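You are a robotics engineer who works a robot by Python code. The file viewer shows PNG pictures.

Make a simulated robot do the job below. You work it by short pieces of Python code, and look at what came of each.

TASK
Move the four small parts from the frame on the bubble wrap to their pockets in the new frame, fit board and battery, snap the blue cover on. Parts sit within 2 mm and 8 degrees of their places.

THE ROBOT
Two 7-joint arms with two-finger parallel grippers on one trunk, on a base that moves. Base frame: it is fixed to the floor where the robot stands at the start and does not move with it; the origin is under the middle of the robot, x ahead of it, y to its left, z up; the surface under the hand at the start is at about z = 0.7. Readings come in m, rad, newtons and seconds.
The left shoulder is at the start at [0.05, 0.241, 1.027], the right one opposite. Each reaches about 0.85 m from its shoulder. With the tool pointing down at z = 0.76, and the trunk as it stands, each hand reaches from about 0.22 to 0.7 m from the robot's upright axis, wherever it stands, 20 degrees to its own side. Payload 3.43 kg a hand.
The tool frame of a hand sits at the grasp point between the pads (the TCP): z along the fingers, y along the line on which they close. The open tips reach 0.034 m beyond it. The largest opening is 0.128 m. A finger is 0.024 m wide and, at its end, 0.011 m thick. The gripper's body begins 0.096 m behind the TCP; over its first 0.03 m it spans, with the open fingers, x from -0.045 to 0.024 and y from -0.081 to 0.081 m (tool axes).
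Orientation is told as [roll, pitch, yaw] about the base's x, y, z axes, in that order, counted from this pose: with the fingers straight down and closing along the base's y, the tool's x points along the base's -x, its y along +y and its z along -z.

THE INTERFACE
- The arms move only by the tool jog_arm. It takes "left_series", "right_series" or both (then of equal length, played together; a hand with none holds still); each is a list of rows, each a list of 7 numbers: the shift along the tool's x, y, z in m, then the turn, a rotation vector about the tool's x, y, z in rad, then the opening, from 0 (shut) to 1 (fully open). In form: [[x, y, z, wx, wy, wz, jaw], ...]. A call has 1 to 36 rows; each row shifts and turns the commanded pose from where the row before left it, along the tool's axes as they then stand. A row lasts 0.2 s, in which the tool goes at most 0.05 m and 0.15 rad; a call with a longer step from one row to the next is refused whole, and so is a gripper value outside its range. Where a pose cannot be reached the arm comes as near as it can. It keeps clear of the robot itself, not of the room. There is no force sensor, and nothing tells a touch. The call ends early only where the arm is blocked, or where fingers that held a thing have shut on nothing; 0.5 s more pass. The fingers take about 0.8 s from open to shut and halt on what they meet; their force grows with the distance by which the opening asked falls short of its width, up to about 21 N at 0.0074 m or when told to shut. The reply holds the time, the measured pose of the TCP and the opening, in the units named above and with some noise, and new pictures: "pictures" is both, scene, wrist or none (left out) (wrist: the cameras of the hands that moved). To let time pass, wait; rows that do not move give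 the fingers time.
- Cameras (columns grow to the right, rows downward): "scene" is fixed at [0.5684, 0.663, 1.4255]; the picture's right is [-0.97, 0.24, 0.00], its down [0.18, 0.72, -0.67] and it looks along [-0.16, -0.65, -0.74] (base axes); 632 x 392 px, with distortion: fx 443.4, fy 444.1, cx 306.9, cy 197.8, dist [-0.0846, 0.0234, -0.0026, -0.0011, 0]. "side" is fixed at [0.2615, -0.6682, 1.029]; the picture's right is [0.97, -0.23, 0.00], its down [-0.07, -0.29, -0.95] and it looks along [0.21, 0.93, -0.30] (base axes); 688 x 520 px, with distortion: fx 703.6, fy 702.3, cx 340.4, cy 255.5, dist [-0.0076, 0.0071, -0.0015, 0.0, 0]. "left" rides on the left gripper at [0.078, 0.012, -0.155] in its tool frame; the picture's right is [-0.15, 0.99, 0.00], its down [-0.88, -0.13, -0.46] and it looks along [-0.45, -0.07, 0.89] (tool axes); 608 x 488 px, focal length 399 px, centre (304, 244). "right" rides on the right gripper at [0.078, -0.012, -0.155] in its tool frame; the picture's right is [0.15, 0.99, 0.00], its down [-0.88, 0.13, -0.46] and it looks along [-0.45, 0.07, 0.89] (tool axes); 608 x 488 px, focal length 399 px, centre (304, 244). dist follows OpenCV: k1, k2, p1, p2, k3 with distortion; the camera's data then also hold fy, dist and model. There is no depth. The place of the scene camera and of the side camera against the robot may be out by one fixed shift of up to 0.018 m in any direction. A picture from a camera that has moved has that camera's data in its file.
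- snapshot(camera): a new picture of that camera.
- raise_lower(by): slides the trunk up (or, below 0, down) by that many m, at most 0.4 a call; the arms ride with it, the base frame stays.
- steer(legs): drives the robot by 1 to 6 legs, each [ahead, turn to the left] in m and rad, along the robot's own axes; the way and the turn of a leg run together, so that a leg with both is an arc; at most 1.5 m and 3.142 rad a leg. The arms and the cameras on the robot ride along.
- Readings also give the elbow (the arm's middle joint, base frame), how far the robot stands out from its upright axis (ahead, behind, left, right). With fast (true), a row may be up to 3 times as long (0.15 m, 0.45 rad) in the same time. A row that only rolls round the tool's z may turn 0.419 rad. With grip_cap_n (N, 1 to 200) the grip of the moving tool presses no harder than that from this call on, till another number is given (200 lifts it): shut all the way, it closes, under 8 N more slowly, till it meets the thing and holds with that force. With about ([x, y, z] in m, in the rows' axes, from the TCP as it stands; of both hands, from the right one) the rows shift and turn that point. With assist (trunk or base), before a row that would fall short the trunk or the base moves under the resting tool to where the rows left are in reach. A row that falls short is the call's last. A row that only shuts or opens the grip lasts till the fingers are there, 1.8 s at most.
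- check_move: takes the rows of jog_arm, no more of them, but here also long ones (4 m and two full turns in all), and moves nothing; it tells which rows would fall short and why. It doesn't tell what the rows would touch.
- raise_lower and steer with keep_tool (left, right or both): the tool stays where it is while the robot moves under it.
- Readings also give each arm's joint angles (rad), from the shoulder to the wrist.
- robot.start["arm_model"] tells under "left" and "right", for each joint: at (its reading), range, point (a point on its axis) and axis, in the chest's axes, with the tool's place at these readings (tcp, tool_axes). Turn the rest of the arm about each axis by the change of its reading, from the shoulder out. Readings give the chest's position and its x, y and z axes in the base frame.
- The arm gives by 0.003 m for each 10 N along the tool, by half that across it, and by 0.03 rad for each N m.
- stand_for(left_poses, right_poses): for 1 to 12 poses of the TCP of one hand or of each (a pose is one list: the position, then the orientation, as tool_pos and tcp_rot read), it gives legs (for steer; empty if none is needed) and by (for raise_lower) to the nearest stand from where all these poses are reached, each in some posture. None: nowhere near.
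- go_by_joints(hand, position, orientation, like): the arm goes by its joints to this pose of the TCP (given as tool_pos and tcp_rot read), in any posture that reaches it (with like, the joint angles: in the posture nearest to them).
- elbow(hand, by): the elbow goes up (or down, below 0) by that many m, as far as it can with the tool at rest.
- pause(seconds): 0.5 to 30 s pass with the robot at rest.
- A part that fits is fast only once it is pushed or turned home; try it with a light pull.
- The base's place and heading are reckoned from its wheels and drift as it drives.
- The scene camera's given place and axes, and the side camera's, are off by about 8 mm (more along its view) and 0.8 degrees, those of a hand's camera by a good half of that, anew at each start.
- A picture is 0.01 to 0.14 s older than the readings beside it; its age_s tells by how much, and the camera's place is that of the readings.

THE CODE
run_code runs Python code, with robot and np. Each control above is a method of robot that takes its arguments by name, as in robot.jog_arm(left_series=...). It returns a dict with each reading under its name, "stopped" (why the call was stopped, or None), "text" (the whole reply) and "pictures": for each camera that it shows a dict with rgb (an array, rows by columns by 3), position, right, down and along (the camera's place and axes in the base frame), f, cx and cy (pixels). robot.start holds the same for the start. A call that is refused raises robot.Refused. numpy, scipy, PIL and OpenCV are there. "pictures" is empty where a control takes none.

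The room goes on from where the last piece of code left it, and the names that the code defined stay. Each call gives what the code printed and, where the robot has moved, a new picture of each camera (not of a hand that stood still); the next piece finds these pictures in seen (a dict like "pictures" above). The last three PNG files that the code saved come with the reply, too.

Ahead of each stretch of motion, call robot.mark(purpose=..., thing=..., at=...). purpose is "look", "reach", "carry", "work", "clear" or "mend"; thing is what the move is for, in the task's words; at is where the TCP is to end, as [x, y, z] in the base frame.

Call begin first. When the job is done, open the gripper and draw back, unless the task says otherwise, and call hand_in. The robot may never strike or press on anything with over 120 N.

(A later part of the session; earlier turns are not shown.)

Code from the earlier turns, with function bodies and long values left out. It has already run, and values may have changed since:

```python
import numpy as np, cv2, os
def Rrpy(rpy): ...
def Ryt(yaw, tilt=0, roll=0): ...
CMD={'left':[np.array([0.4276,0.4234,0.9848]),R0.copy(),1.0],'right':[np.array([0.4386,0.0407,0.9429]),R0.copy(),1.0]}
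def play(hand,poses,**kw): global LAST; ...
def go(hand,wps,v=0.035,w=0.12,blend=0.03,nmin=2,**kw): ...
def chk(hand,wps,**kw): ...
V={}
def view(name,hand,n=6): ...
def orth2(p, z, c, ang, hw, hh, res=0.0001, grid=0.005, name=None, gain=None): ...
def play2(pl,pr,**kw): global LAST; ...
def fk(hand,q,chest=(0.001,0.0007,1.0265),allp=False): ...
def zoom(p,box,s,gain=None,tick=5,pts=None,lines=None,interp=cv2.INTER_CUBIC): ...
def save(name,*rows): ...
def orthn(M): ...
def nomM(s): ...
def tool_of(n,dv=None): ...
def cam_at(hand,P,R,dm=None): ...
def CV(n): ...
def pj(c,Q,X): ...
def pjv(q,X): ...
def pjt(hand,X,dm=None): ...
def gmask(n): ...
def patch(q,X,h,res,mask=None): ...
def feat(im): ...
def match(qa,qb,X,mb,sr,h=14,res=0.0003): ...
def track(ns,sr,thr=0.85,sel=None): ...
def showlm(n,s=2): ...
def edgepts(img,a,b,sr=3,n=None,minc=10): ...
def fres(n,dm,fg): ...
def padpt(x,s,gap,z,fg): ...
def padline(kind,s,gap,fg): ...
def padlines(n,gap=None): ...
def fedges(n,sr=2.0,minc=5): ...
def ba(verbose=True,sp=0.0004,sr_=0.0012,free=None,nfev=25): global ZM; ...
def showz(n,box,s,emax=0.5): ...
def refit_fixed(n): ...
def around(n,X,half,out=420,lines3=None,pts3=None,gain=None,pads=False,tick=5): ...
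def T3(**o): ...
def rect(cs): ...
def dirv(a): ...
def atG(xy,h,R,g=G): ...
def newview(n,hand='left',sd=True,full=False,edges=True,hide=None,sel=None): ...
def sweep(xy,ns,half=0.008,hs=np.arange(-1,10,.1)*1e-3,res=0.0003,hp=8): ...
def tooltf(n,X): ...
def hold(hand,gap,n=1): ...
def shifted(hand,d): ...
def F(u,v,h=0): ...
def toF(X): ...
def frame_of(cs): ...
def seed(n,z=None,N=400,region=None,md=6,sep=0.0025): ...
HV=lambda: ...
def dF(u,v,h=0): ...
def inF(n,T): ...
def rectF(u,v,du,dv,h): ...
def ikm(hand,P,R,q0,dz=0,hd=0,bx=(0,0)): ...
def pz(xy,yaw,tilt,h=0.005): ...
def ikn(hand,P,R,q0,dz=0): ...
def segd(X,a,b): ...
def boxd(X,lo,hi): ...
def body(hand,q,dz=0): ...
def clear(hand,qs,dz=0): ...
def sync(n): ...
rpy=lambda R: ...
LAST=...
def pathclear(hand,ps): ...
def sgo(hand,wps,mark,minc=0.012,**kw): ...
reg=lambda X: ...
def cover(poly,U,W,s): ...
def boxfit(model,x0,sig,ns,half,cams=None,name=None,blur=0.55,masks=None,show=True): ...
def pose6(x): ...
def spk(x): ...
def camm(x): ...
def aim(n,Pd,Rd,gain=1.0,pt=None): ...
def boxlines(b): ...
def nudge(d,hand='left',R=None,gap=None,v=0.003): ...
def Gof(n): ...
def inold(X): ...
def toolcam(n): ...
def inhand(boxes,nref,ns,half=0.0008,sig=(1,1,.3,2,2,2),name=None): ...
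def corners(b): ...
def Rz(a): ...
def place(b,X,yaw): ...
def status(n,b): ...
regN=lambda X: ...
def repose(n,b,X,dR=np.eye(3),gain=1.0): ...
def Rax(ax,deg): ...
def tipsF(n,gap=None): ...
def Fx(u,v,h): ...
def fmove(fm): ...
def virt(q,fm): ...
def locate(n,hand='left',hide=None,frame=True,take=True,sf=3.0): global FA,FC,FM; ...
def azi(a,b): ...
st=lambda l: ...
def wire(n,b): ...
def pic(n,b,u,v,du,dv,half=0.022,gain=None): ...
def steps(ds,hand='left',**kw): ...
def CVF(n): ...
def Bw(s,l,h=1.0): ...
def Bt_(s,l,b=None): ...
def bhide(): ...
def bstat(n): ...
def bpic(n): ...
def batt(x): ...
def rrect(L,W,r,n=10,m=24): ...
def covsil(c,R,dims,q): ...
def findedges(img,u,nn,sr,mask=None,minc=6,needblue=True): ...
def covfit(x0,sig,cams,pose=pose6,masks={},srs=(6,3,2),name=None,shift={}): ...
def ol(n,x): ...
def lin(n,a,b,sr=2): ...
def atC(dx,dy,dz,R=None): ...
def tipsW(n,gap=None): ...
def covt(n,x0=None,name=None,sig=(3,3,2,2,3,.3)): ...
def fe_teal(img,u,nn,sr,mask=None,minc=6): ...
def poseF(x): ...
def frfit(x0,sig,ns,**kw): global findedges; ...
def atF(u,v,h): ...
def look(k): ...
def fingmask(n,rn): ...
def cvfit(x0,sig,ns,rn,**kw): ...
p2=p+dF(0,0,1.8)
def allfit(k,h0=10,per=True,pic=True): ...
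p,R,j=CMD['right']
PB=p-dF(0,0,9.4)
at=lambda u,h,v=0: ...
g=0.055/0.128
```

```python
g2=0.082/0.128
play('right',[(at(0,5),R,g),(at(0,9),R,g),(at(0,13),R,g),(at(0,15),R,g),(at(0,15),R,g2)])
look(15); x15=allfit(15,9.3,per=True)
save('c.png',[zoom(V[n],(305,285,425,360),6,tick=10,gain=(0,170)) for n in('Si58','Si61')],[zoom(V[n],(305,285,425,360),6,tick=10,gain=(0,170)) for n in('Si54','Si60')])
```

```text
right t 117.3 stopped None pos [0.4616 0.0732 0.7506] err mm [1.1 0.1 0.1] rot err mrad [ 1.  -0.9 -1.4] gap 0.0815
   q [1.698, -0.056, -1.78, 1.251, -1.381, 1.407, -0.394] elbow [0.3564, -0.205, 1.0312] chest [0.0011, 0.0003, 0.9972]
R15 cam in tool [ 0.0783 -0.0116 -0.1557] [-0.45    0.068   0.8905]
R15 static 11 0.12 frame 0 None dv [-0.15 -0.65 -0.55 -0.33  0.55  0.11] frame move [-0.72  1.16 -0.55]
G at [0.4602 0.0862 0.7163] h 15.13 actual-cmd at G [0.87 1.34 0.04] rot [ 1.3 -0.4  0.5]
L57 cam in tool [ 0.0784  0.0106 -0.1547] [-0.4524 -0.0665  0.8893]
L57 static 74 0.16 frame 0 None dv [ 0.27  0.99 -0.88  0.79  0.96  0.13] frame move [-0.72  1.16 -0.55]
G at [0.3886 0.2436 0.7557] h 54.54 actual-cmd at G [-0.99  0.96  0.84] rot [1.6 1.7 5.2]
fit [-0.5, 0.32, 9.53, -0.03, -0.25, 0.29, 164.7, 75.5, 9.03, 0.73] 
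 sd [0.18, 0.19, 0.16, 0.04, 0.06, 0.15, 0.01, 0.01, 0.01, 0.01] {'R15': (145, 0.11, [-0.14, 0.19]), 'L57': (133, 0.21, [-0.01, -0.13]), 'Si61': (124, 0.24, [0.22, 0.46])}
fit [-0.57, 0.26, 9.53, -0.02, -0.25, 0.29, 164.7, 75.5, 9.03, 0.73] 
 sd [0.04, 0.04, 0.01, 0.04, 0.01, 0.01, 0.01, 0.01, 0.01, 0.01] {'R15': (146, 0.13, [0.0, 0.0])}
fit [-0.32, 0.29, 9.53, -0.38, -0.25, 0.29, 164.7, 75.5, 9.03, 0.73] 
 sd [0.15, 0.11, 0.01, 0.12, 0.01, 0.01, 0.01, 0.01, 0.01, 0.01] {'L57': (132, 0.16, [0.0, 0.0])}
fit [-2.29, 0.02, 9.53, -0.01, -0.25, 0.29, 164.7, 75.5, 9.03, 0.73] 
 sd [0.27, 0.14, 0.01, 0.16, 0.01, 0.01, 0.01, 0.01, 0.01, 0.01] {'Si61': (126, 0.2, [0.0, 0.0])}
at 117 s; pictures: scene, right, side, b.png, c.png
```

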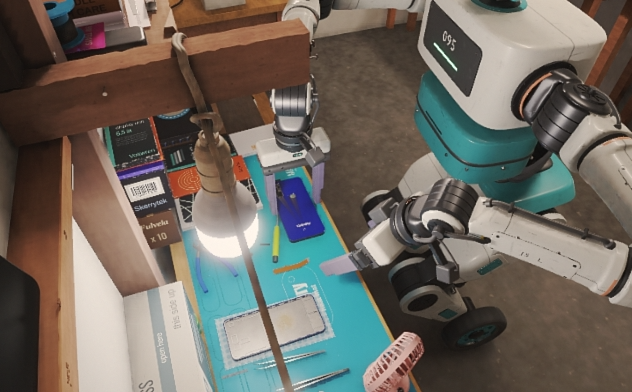

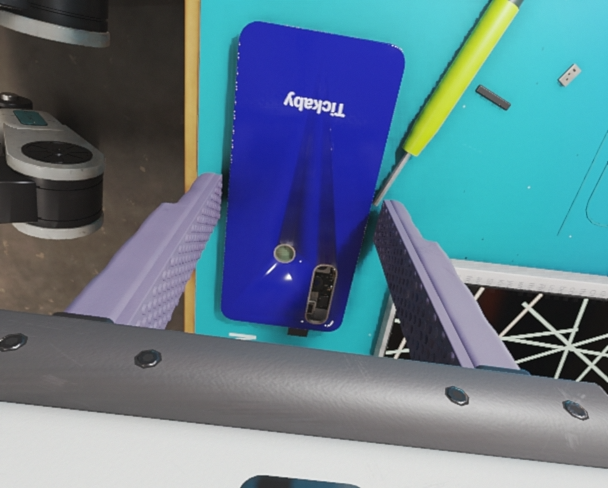

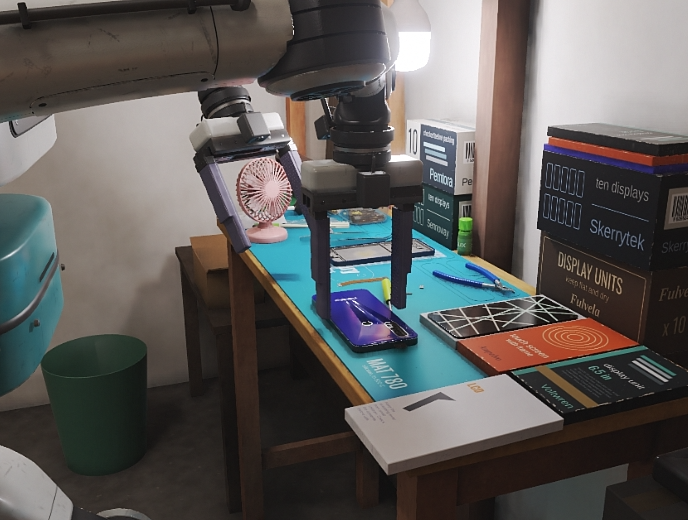

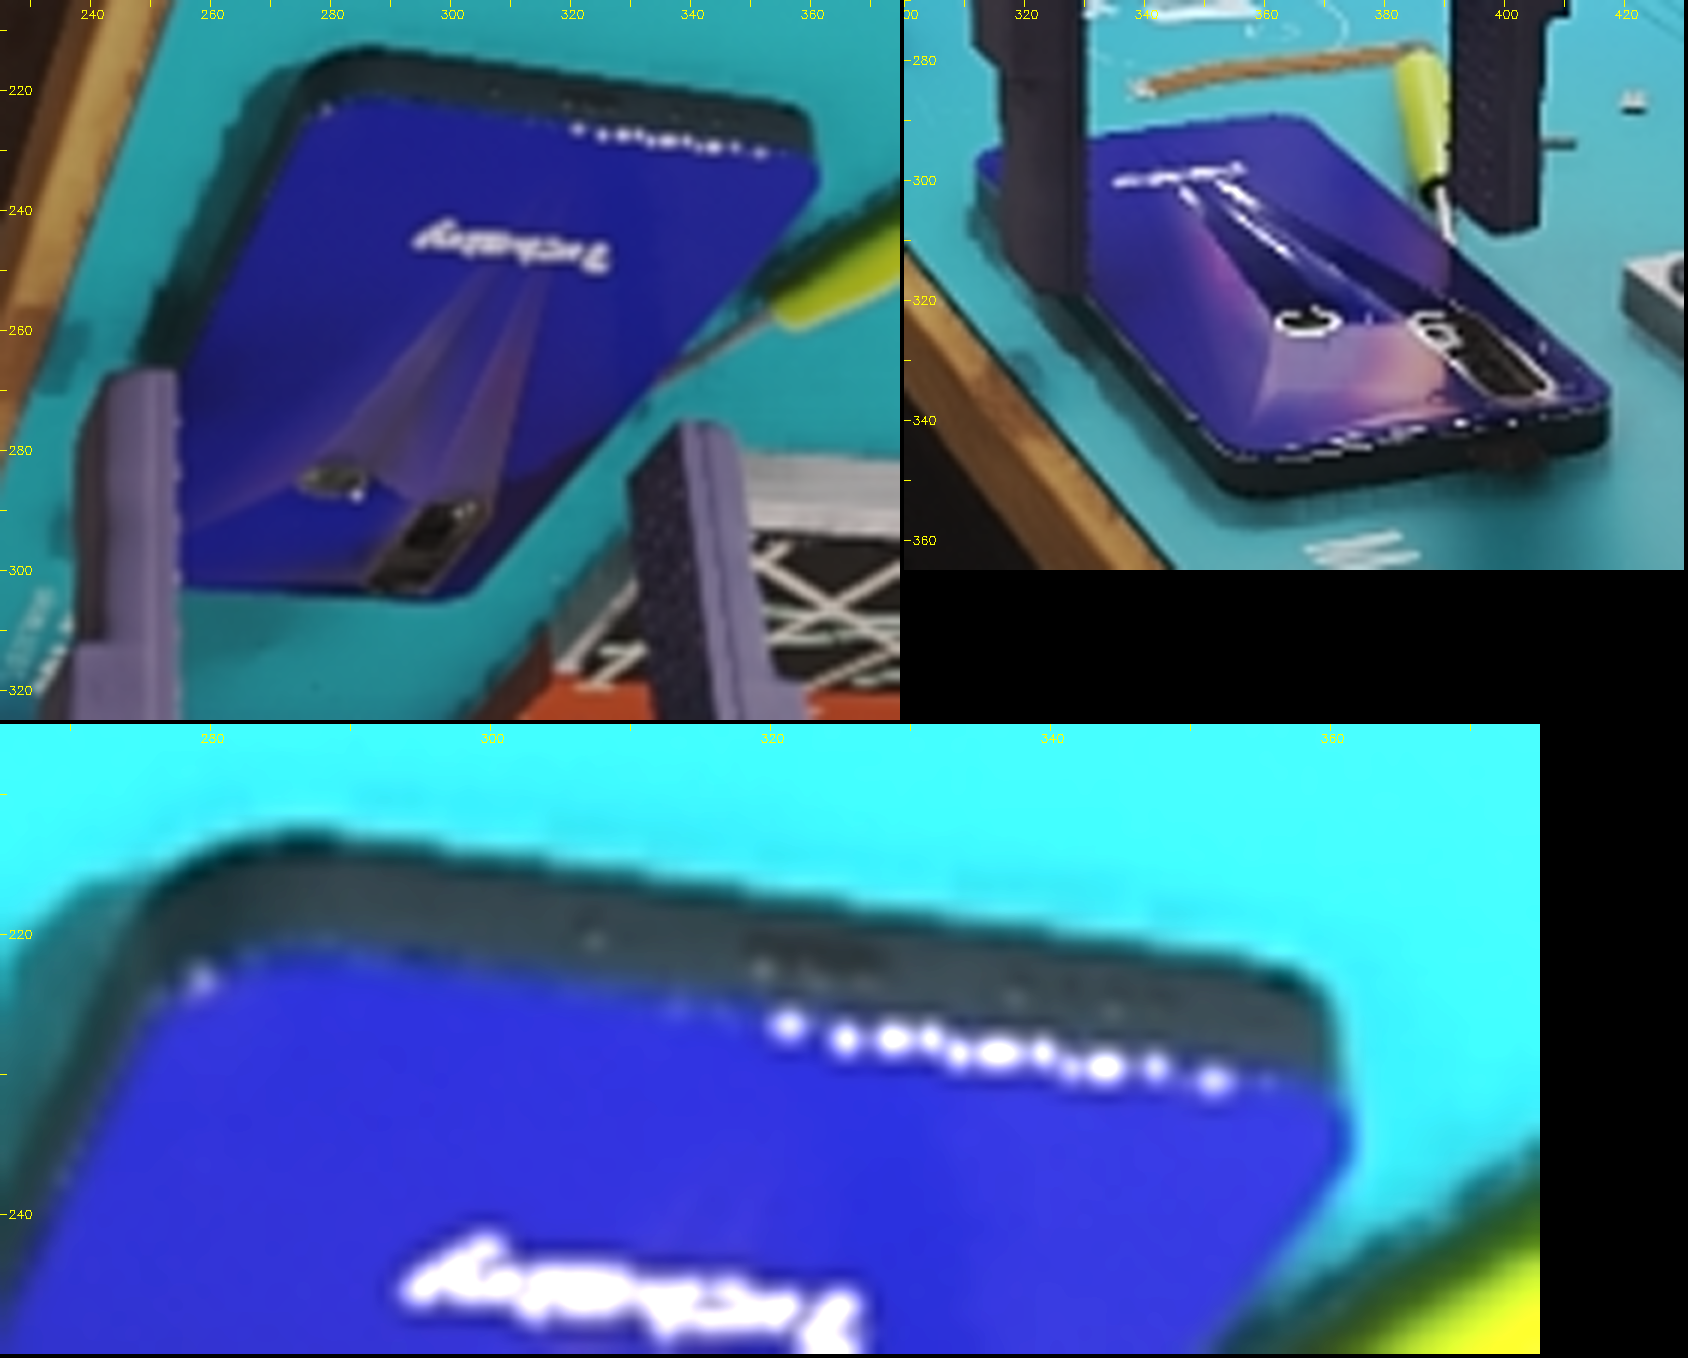

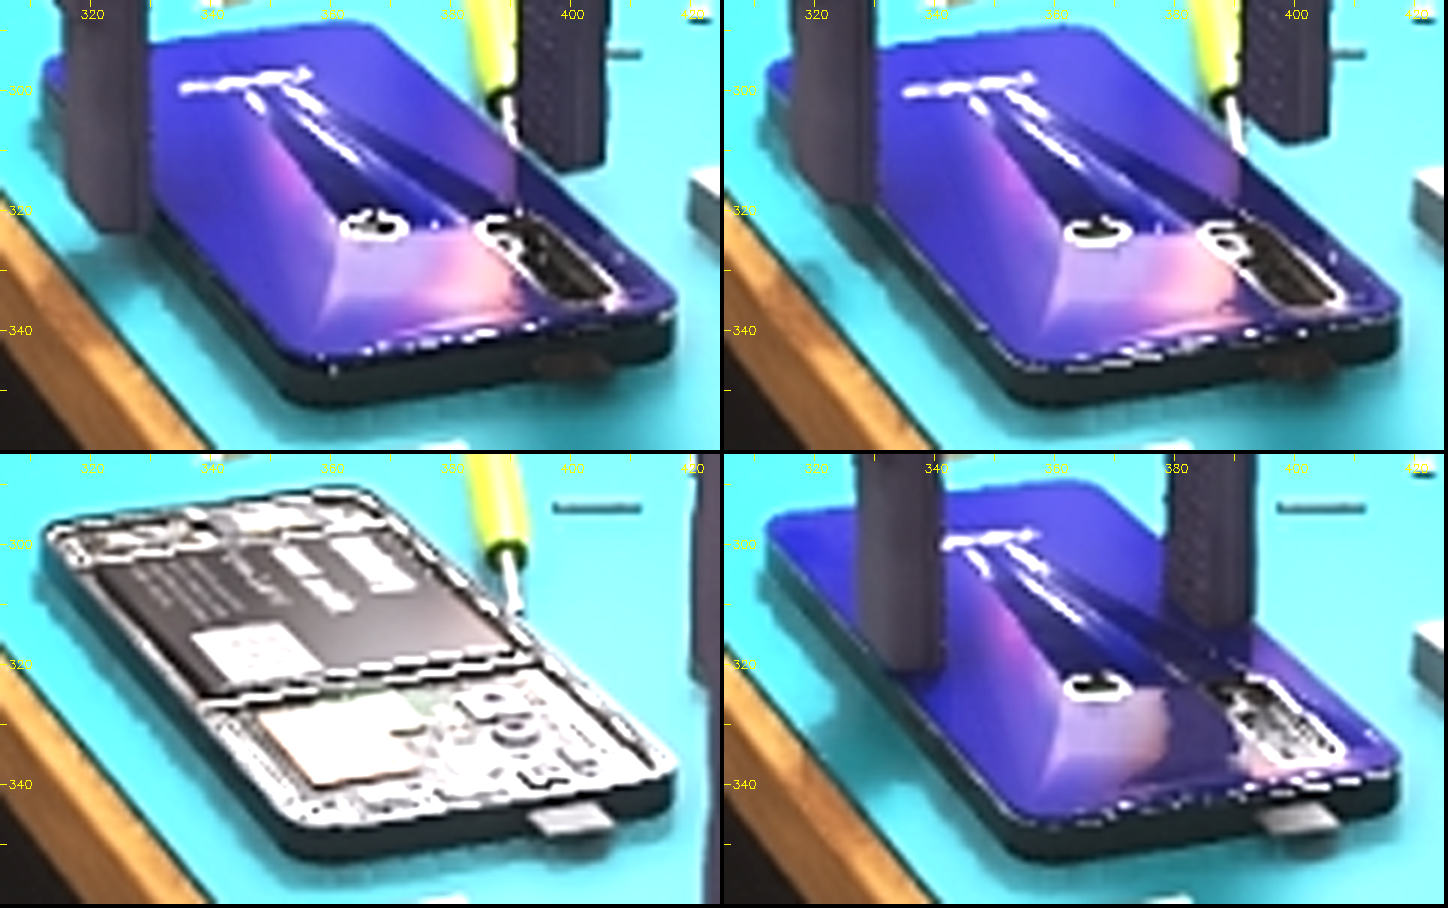

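```python
print(tipsF('R15').mean(0))
dv=0.45-tipsF('R15').mean(0)[1]+0.15
robot.mark(purpose='reach',thing='blue cover',at=[float(x) for x in at(0,9.75,dv)])
play('right',[(at(0,12,dv),R,g2),(at(0,9.75,dv),R,g2),(at(0,9.75,dv),R,g2)])
look(16); print(tipsF('R16')[[0,2,4,6]])
```

```text
[ 0.015    1.115   15.02625]
right t 118.0 stopped None pos [0.4602 0.0733 0.7454] err mm [0.2 0.2 0.2] rot err mrad [1.9 0.2 1.6] gap 0.0815
   q [1.689, -0.056, -1.785, 1.253, -1.386, 1.4, -0.393] elbow [0.3581, -0.203, 1.031] chest [0.0011, 0.0003, 0.9972]
R16 cam in tool [ 0.0782 -0.0109 -0.1545] [-0.453   0.0667  0.8889]
R16 static 11 0.31 frame 0 None dv [ 0.07  0.04  0.49 -0.03 -0.34 -0.13] frame move [-0.72  1.16 -0.55]
G at [0.4596 0.0864 0.7112] h 10.0 actual-cmd at G [0.78 1.55 0.16] rot [-0.7 -0.4  0.3]
L58 cam in tool [ 0.0784  0.0106 -0.1547] [-0.4522 -0.0667  0.8894]
L58 static 74 0.16 frame 0 None dv [ 0.19  1.02 -0.75  0.71  0.88  0.1 ] frame move [-0.72  1.16 -0.55]
G at [0.3885 0.2436 0.7556] h 54.45 actual-cmd at G [-1.11  0.99  0.75] rot [1.6 1.9 5.2]
[[ 12.48 -40.15   9.88]
 [ 12.    41.35   9.91]
 [-11.52 -40.29   9.92]
 [-12.    41.21   9.95]]
at 118 s; pictures: scene, right, side
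```

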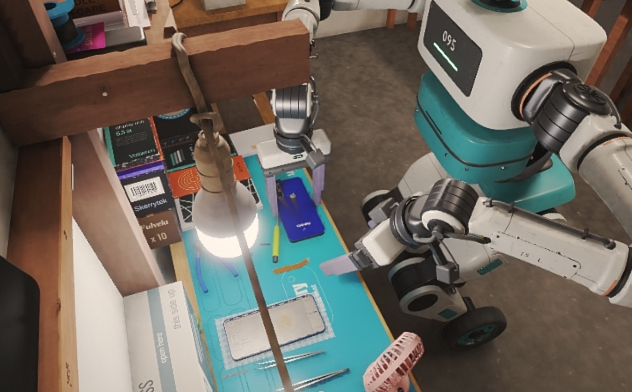

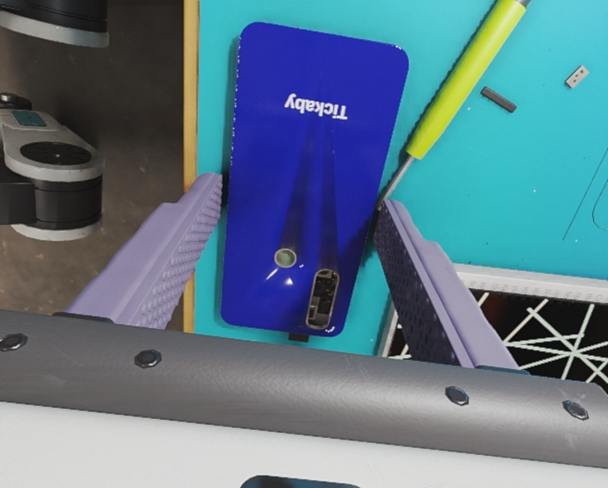

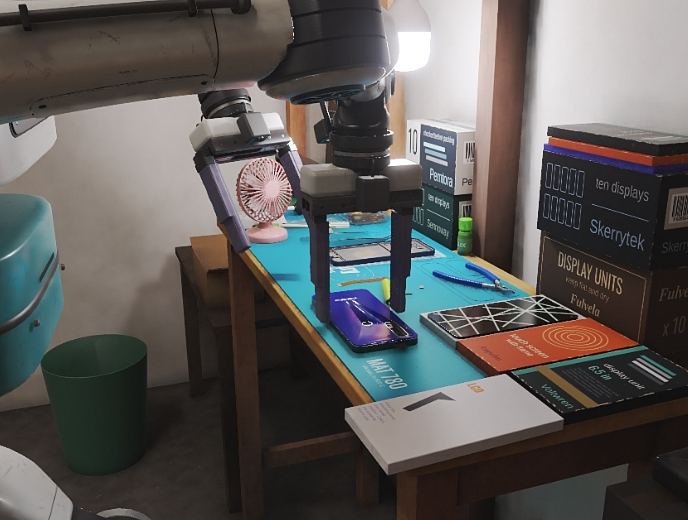

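```python
g3=0.067/0.128
robot.mark(purpose='work',thing='blue cover',at=[float(x) for x in at(0,12.3,dv)])
play('right',[(at(0,9.75,dv),R,g3)]*2)
view('Si63','side',8); view('L59','left',8)
if LAST['right_finger_gap']>0.070:
    play('right',[(at(0,11,dv),R,g3),(at(0,12.3,dv),R,g3),(at(0,12.3,dv),R,g3)])
look(18); x18=allfit(18,11.5,per=False,pic=False)
save('c.png',[zoom(V[n],(305,285,425,360),6,tick=10,gain=(0,170)) for n in('Si63','Si64')],[zoom(V[n],(250,205,370,275),6,tick=10,gain=(0,170)) for n in('L59','L60')])
```

```text
right t 119.6 stopped None pos [0.4602 0.0734 0.7455] err mm [0.2 0.3 0.3] rot err mrad [1.9 0.2 1.6] gap 0.0725
   q [1.689, -0.056, -1.785, 1.251, -1.386, 1.4, -0.394] elbow [0.3581, -0.203, 1.031] chest [0.0011, 0.0003, 0.9972]
L59 cam in tool [ 0.0784  0.0106 -0.1547] [-0.4523 -0.0666  0.8894]
right t 120.8 stopped stopped in row 3 (right hand): the held thing left the tool; the commanded pose is now the measured one pos [0.4582 0.0737 0.7489] err mm [-1.8  0.6  1.1] rot err mrad [1.9 0.2 1.6] gap 0.0668
   q [1.712, -0.056, -1.806, 1.26, -1.36, 1.386, -0.394] elbow [0.3547, -0.2051, 1.0358] chest [0.0011, 0.0003, 0.9974]
time: 120.8
left_tool_pos: [0.385, 0.2494, 0.7926]
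left_tcp_rot: [0.0, -0.573, -1.008]
left_finger_gap: 0.1204
left_joint angles: [1.794, 1.524, -1.827, 2.283, 1.719, -0.984, -0.3]
left_elbow: [0.0861, 0.5486, 1.0017]
right_tool_pos: [0.4582, 0.0737, 0.7489]
right_tcp_rot: [0.0, 0.001, -1.468]
right_finger_gap: 0.0668
right_joint angles: [1.712, -0.056, -1.806, 1.26, -1.36, 1.386, -0.394]
right_elbow: [0.3547, -0.2051, 1.0358]
right joints allow a turn about the tool's z of: [3.491, -2.618]
trunk travel left (down, up): [-0.168, 0.233]
robot x, y, heading: [-0.0039, 0.0009, -0.003]
stands out: [0.527, 0.28, 0.613, 0.295]
chest position: [0.0011, 0.0003, 0.9974]
chest axes: [[1.0, 0.0, 0.0], [0.0, 1.0, 0.0], [0.0, 0.0, 1.0]]
stopped in row 3 (right hand): the held thing left the tool; the commanded pose is now the measured one
R18 cam in tool [ 0.0774 -0.0102 -0.1555] [-0.4514  0.0673  0.8897]
R18 static 14 0.25 frame 0 None dv [ 0.5  -0.72 -0.58 -0.15  0.43 -0.3 ] frame move [-0.72  1.16 -0.55]
G at [0.4588 0.0857 0.7145] h 13.32 actual-cmd at G [-0.04  0.86  0.93] rot [1.  0.3 1.2]
L60 cam in tool [ 0.0784  0.0106 -0.1547] [-0.4522 -0.0667  0.8894]
L60 static 84 0.17 frame 0 None dv [ 0.33  0.99 -0.92  0.76  0.86  0.74] frame move [-0.72  1.16 -0.55]
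G at [0.3886 0.2436 0.7554] h 54.17 actual-cmd at G [-1.07  0.97  0.47] rot [1.7 1.9 5.8]
fit [-0.4, 0.31, 9.48, -0.06, -0.27, 0.28, 164.7, 75.5, 9.03, 0.73] 
 sd [0.18, 0.19, 0.17, 0.05, 0.06, 0.15, 0.01, 0.01, 0.01, 0.01] {'R18': (112, 0.13, [-0.35, 0.13]), 'L60': (118, 0.3, [0.2, -0.02]), 'Si64': (118, 0.24, [0.13, 0.46])}
at 121 s; pictures: scene, right, side, c.png
```

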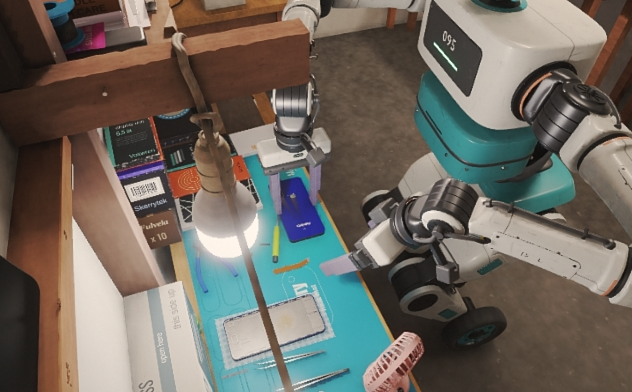

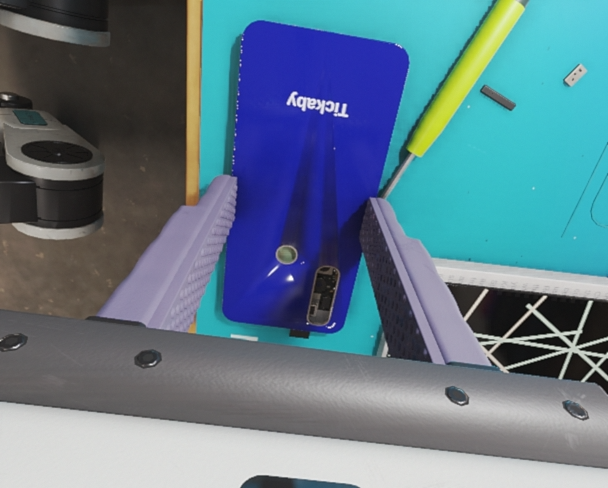

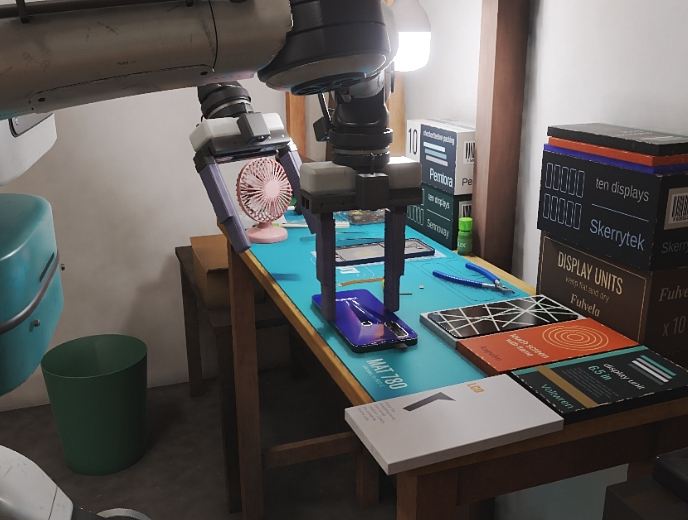

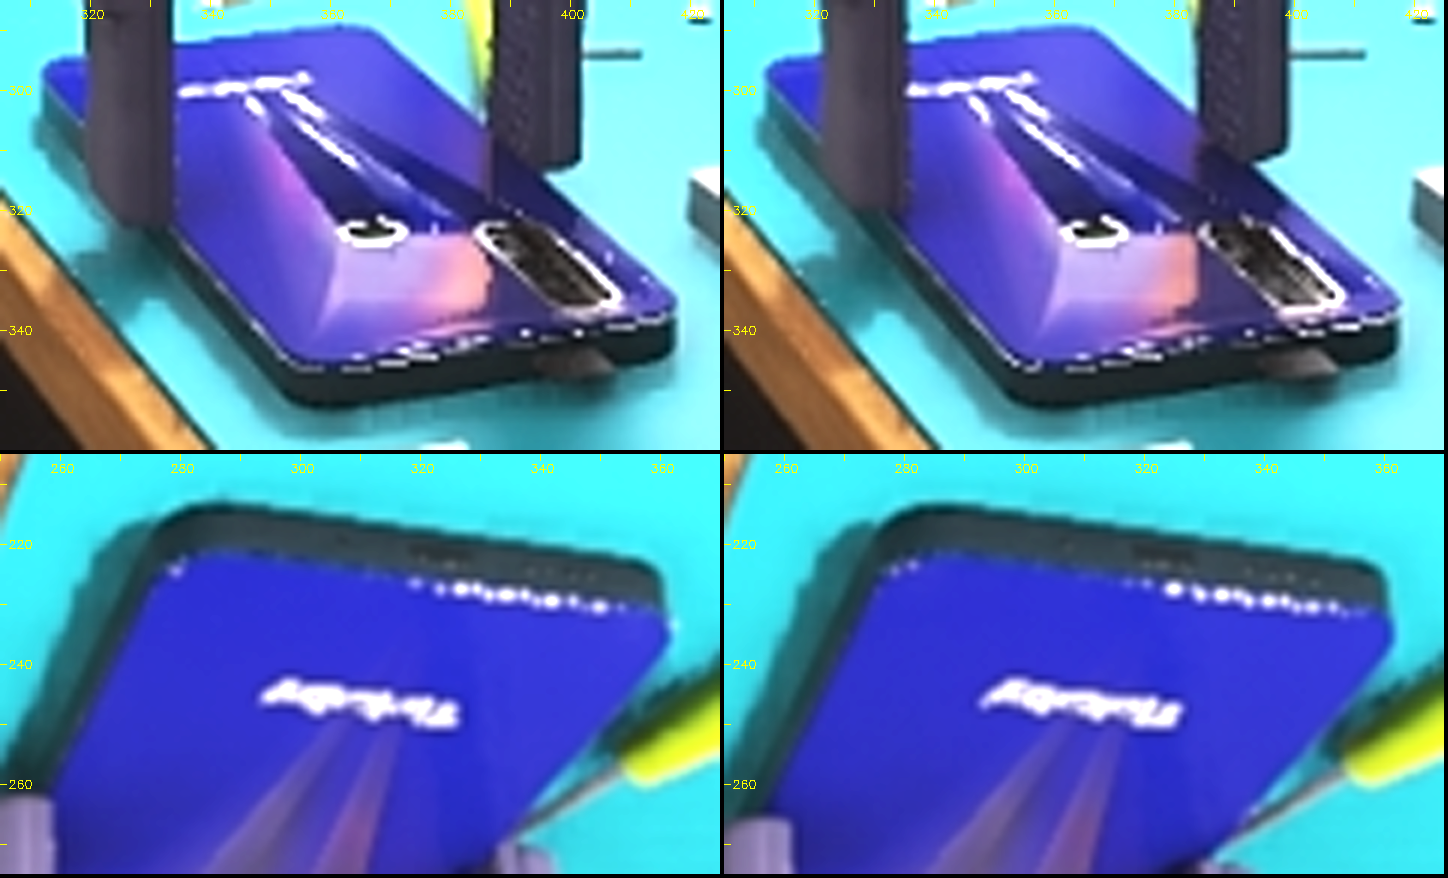

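```python
def silh(n,rn,segs):
    q=CV(n); m=fingmask(n,rn) if rn else (gmask(n) if n[0]=='L' else None); out=[]
    for (u0,v0),(u1,v1) in segs:
        s=np.linspace(0,1,25); X=np.array([F(u0+(u1-u0)*t,v0+(v1-v0)*t,9.3) for t in s]); u=pjv(q,X); tg=u[-1]-u[0]; tg/=np.linalg.norm(tg); nn=np.array([-tg[1],tg[0]])
        dz=(pjv(q,X+[0,0,.001])-u)@nn; nn=nn*np.sign(dz[0]); dz=abs(dz); k,E=fe_teal(q['rgb'],u,np.tile(nn,(25,1)),3,m)
        out.append(9.3+np.mean((E-u[k])@nn/dz[k]) if len(k)>5 else np.nan)
    return np.array(out)
sS=[((81.5,-5),(81.5,10)),((81.5,10),(81.5,26)),((70,38),(50,38)),((-25,38),(-48,38)),((-48,38),(-72,38))]
sL=[((-83,-5),(-83,10)),((-83,10),(-83,26)),((72,38),(60,38)),((40,38),(22,38)),((-30,38),(-50,38)),((-50,38),(-72,38))]
b=silh('Si54',None,sS); print('side: bottom end x2, +v edge bottom->top; frame',b.round(2))
for n,rn in(('Si58','R12'),('Si60','R14'),('Si61','R15'),('Si62','R16'),('Si64','R18')): print(n,(silh(n,rn,sS)-b).round(2))
b=silh('L49',None,sL); print('left: top end x2, +v edge bottom->top; frame',b.round(2))
for n,rn in(('L54','R12'),('L56','R14'),('L57','R15'),('L58','R16'),('L60','R18')): print(n,(silh(n,rn,sL)-b).round(2))
save('a.png',[zoom(V['R16'],(215,10,420,175),7,tick=10)]); save('b.png',[zoom(V['R16'],(210,230,370,345),8,tick=10,gain=(0,170))])
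```

```text
side: bottom end x2, +v edge bottom->top; frame [7.89 7.98 8.36 8.54 8.6 ]
Si58 [2.65 2.42 2.59 2.4  2.35]
Si60 [ nan 1.33 1.25 1.14 1.11]
Si61 [1.59 1.48 1.42 1.21 1.25]
Si62 [1.61 1.49 1.45 1.31 1.26]
Si64 [1.64 1.48 1.29 1.12 1.15]
left: top end x2, +v edge bottom->top; frame [8.22 8.07 8.15 7.79 7.91 7.84]
L54 [2.2  2.22 3.02 2.49 2.67 2.6 ]
L56 [0.49 0.87 1.46 1.25  nan 1.34]
L57 [0.99 0.97 1.58 1.53 1.42 1.4 ]
L58 [1.04 1.   1.62 1.52 1.42 1.45]
L60 [0.96 0.99 1.6  1.38 1.41 1.5 ]
at 121 s; pictures: a.png, b.png
```

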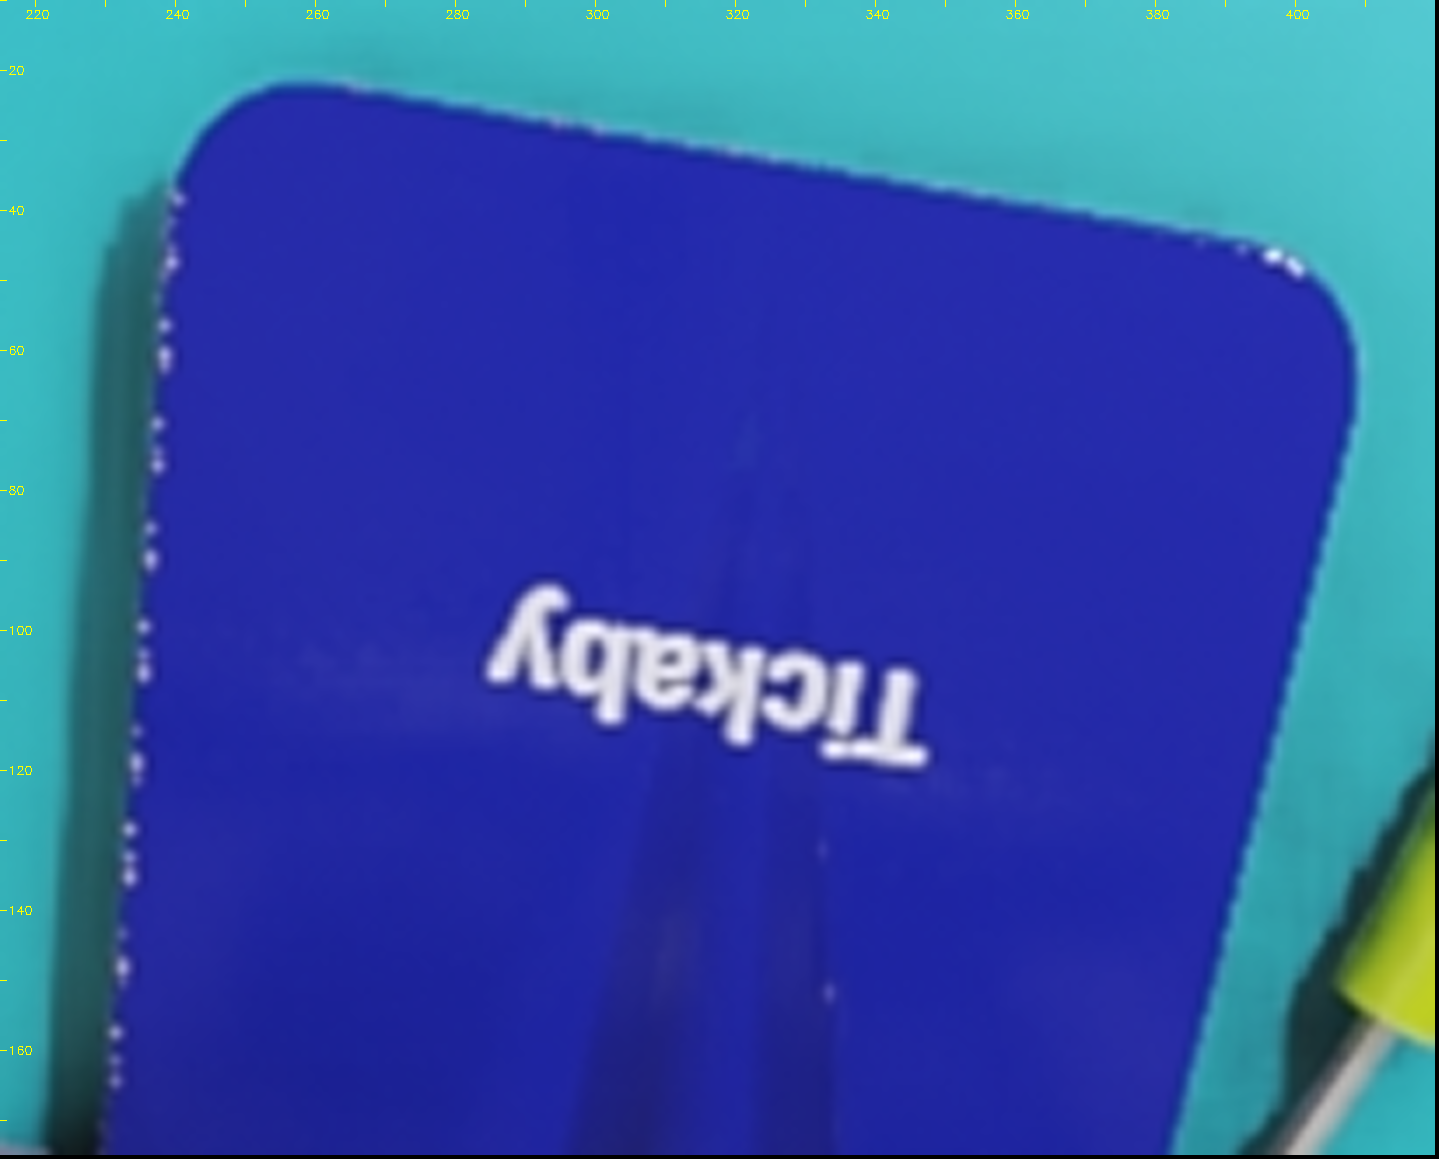

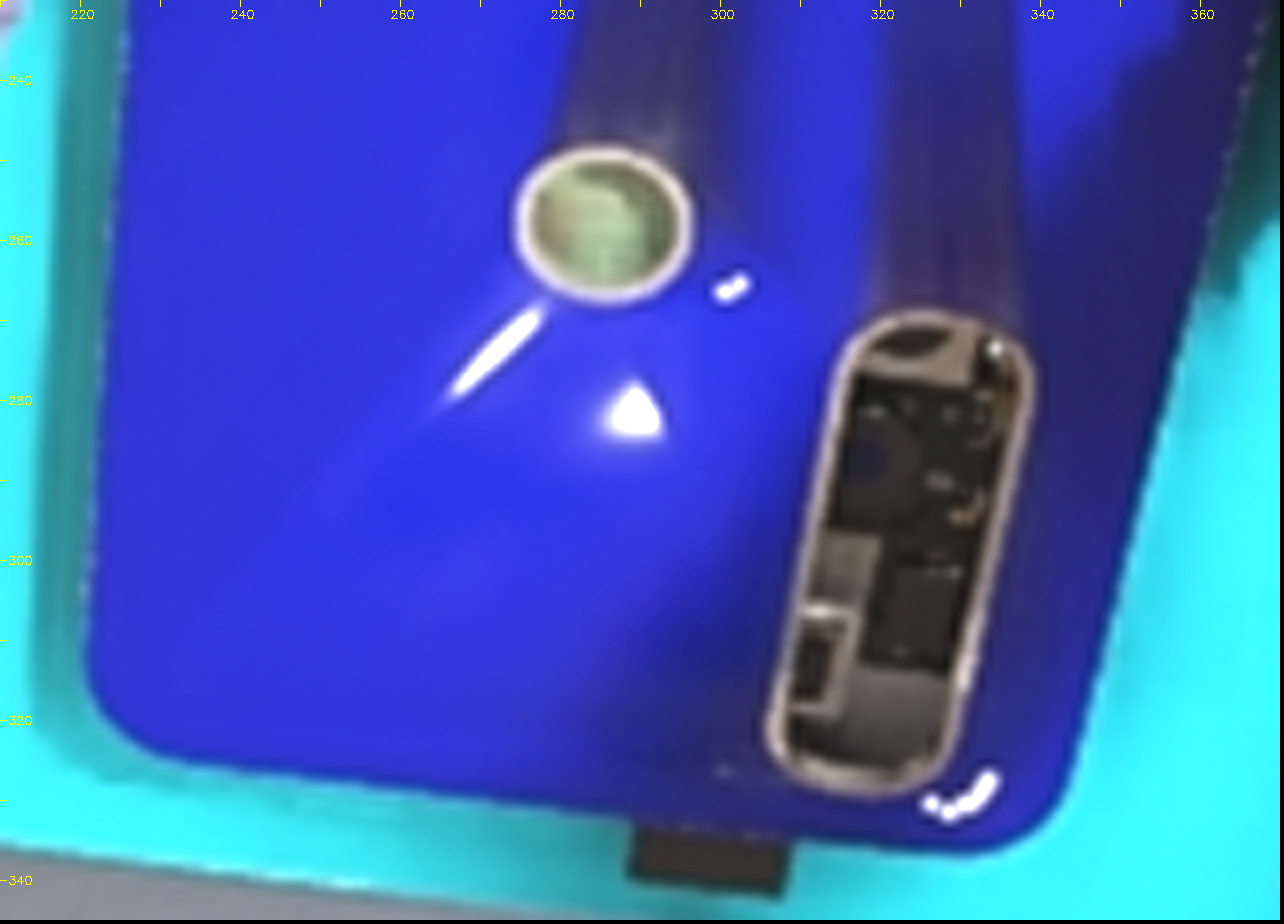

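```python
CMD['right']=[np.array(LAST['right_tool_pos']),Rrpy(LAST['right_tcp_rot']),0.067/0.128]
sgo('right',[(shifted('right',[0,0,0.05]),None,0.075),(np.array([0.43,-0.12,0.85]),Ryt(-60,0),0.128)],('clear','blue cover'))
view('Si65','side',8); view('Sc65','scene',8); locate('L61','left',frame=False)
print((silh('Si65',None,sS)-silh('Si54',None,sS)).round(2),(silh('L61',None,sL)-silh('L49',None,sL)).round(2))
save('a.png',[V['Si0']['rgb'],V['Si65']['rgb']],[V['Sc0']['rgb'],V['Sc65']['rgb']])
save('b.png',[zoom(V['L61'],(225,205,375,325),6,tick=10),zoom(V['Si65'],(300,270,430,365),6,tick=10)])
```

```text
end q [ 1.9   0.58 -1.7   1.81 -1.29  1.56 -0.88] {'bulb': 0.161, 'socket': 0.196, 'beam': 0.231, 'fan': 0.259, 'boxes': 0.227, 'post': 0.203, 'bottle': 0.26}
10 every row is in reach
right t 123.2 stopped None pos [ 0.4302 -0.1208  0.8487] err mm [ 0.2 -0.8 -1.3] rot err mrad [ 4.1 -1.1 -1.8] gap 0.1258
   q [1.902, 0.581, -1.695, 1.808, -1.288, 1.562, -0.883] elbow [0.3064, -0.3962, 1.0804] chest [0.0002, 0.0009, 0.9957]
L61 cam in tool [ 0.0784  0.0106 -0.1546] [-0.4526 -0.0666  0.8892]
L61 static 102 0.18 frame 0 None dv [ 0.26  0.81 -0.79  0.56  0.71  0.38] frame move [-0.72  1.16 -0.55]
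G at [0.3886 0.2434 0.7556] h 54.36 actual-cmd at G [-0.99  0.84  0.66] rot [1.2 1.5 5.5]
[1.69 1.51 1.29 1.2  1.13] [0.82 0.97 1.43 1.32 1.39 1.34]
at 123 s; pictures: scene, right, side, a.png, b.png
```

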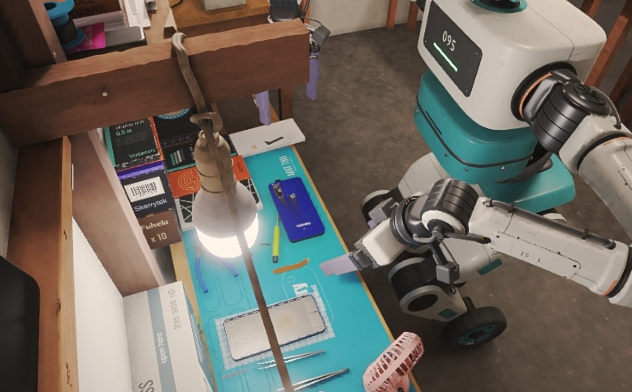

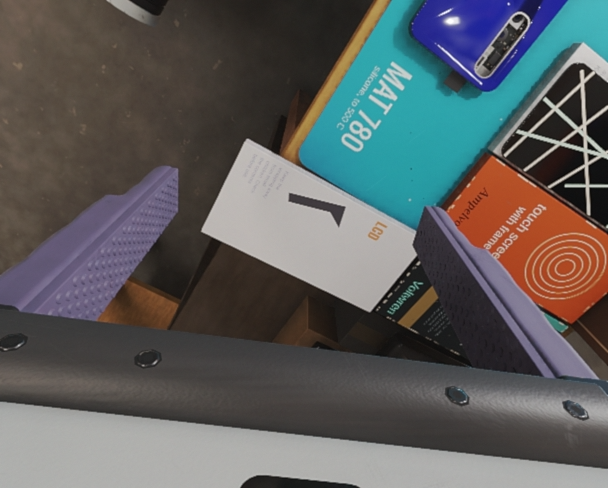

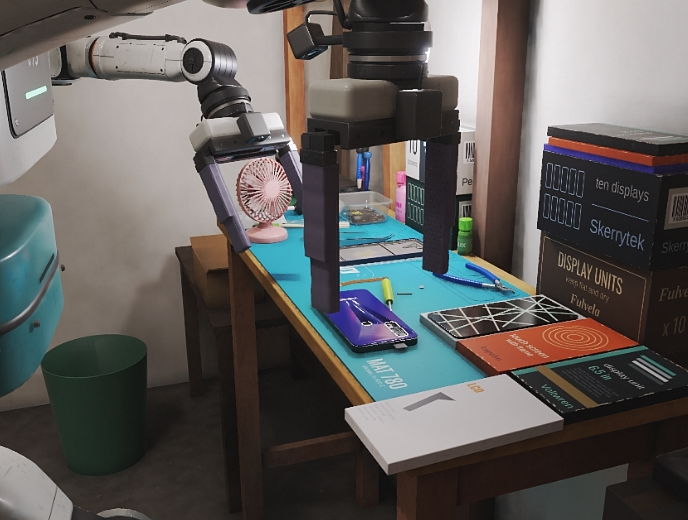

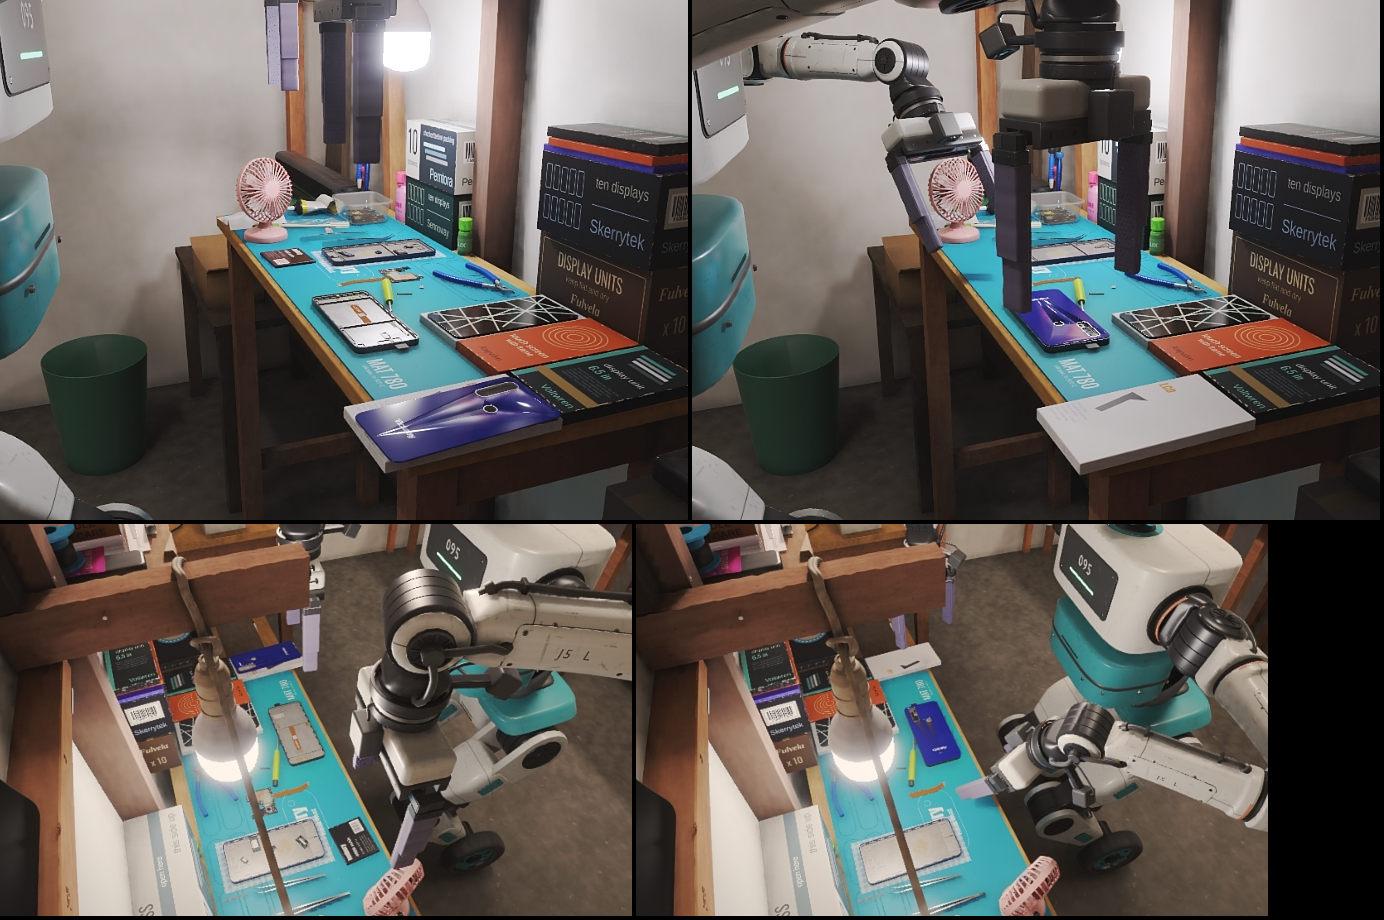

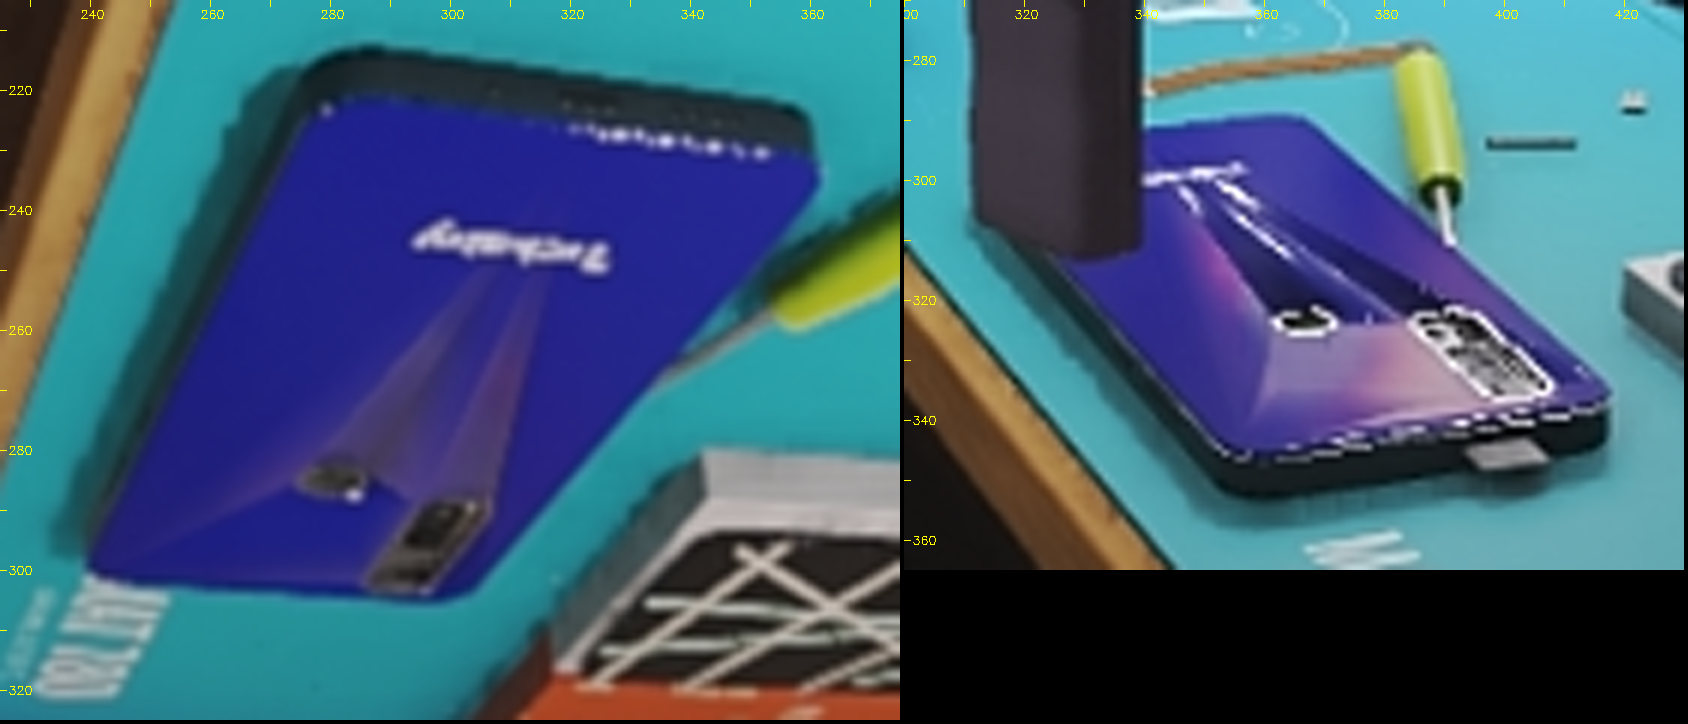

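Request:
hand_in()

```text
Handed in.
```

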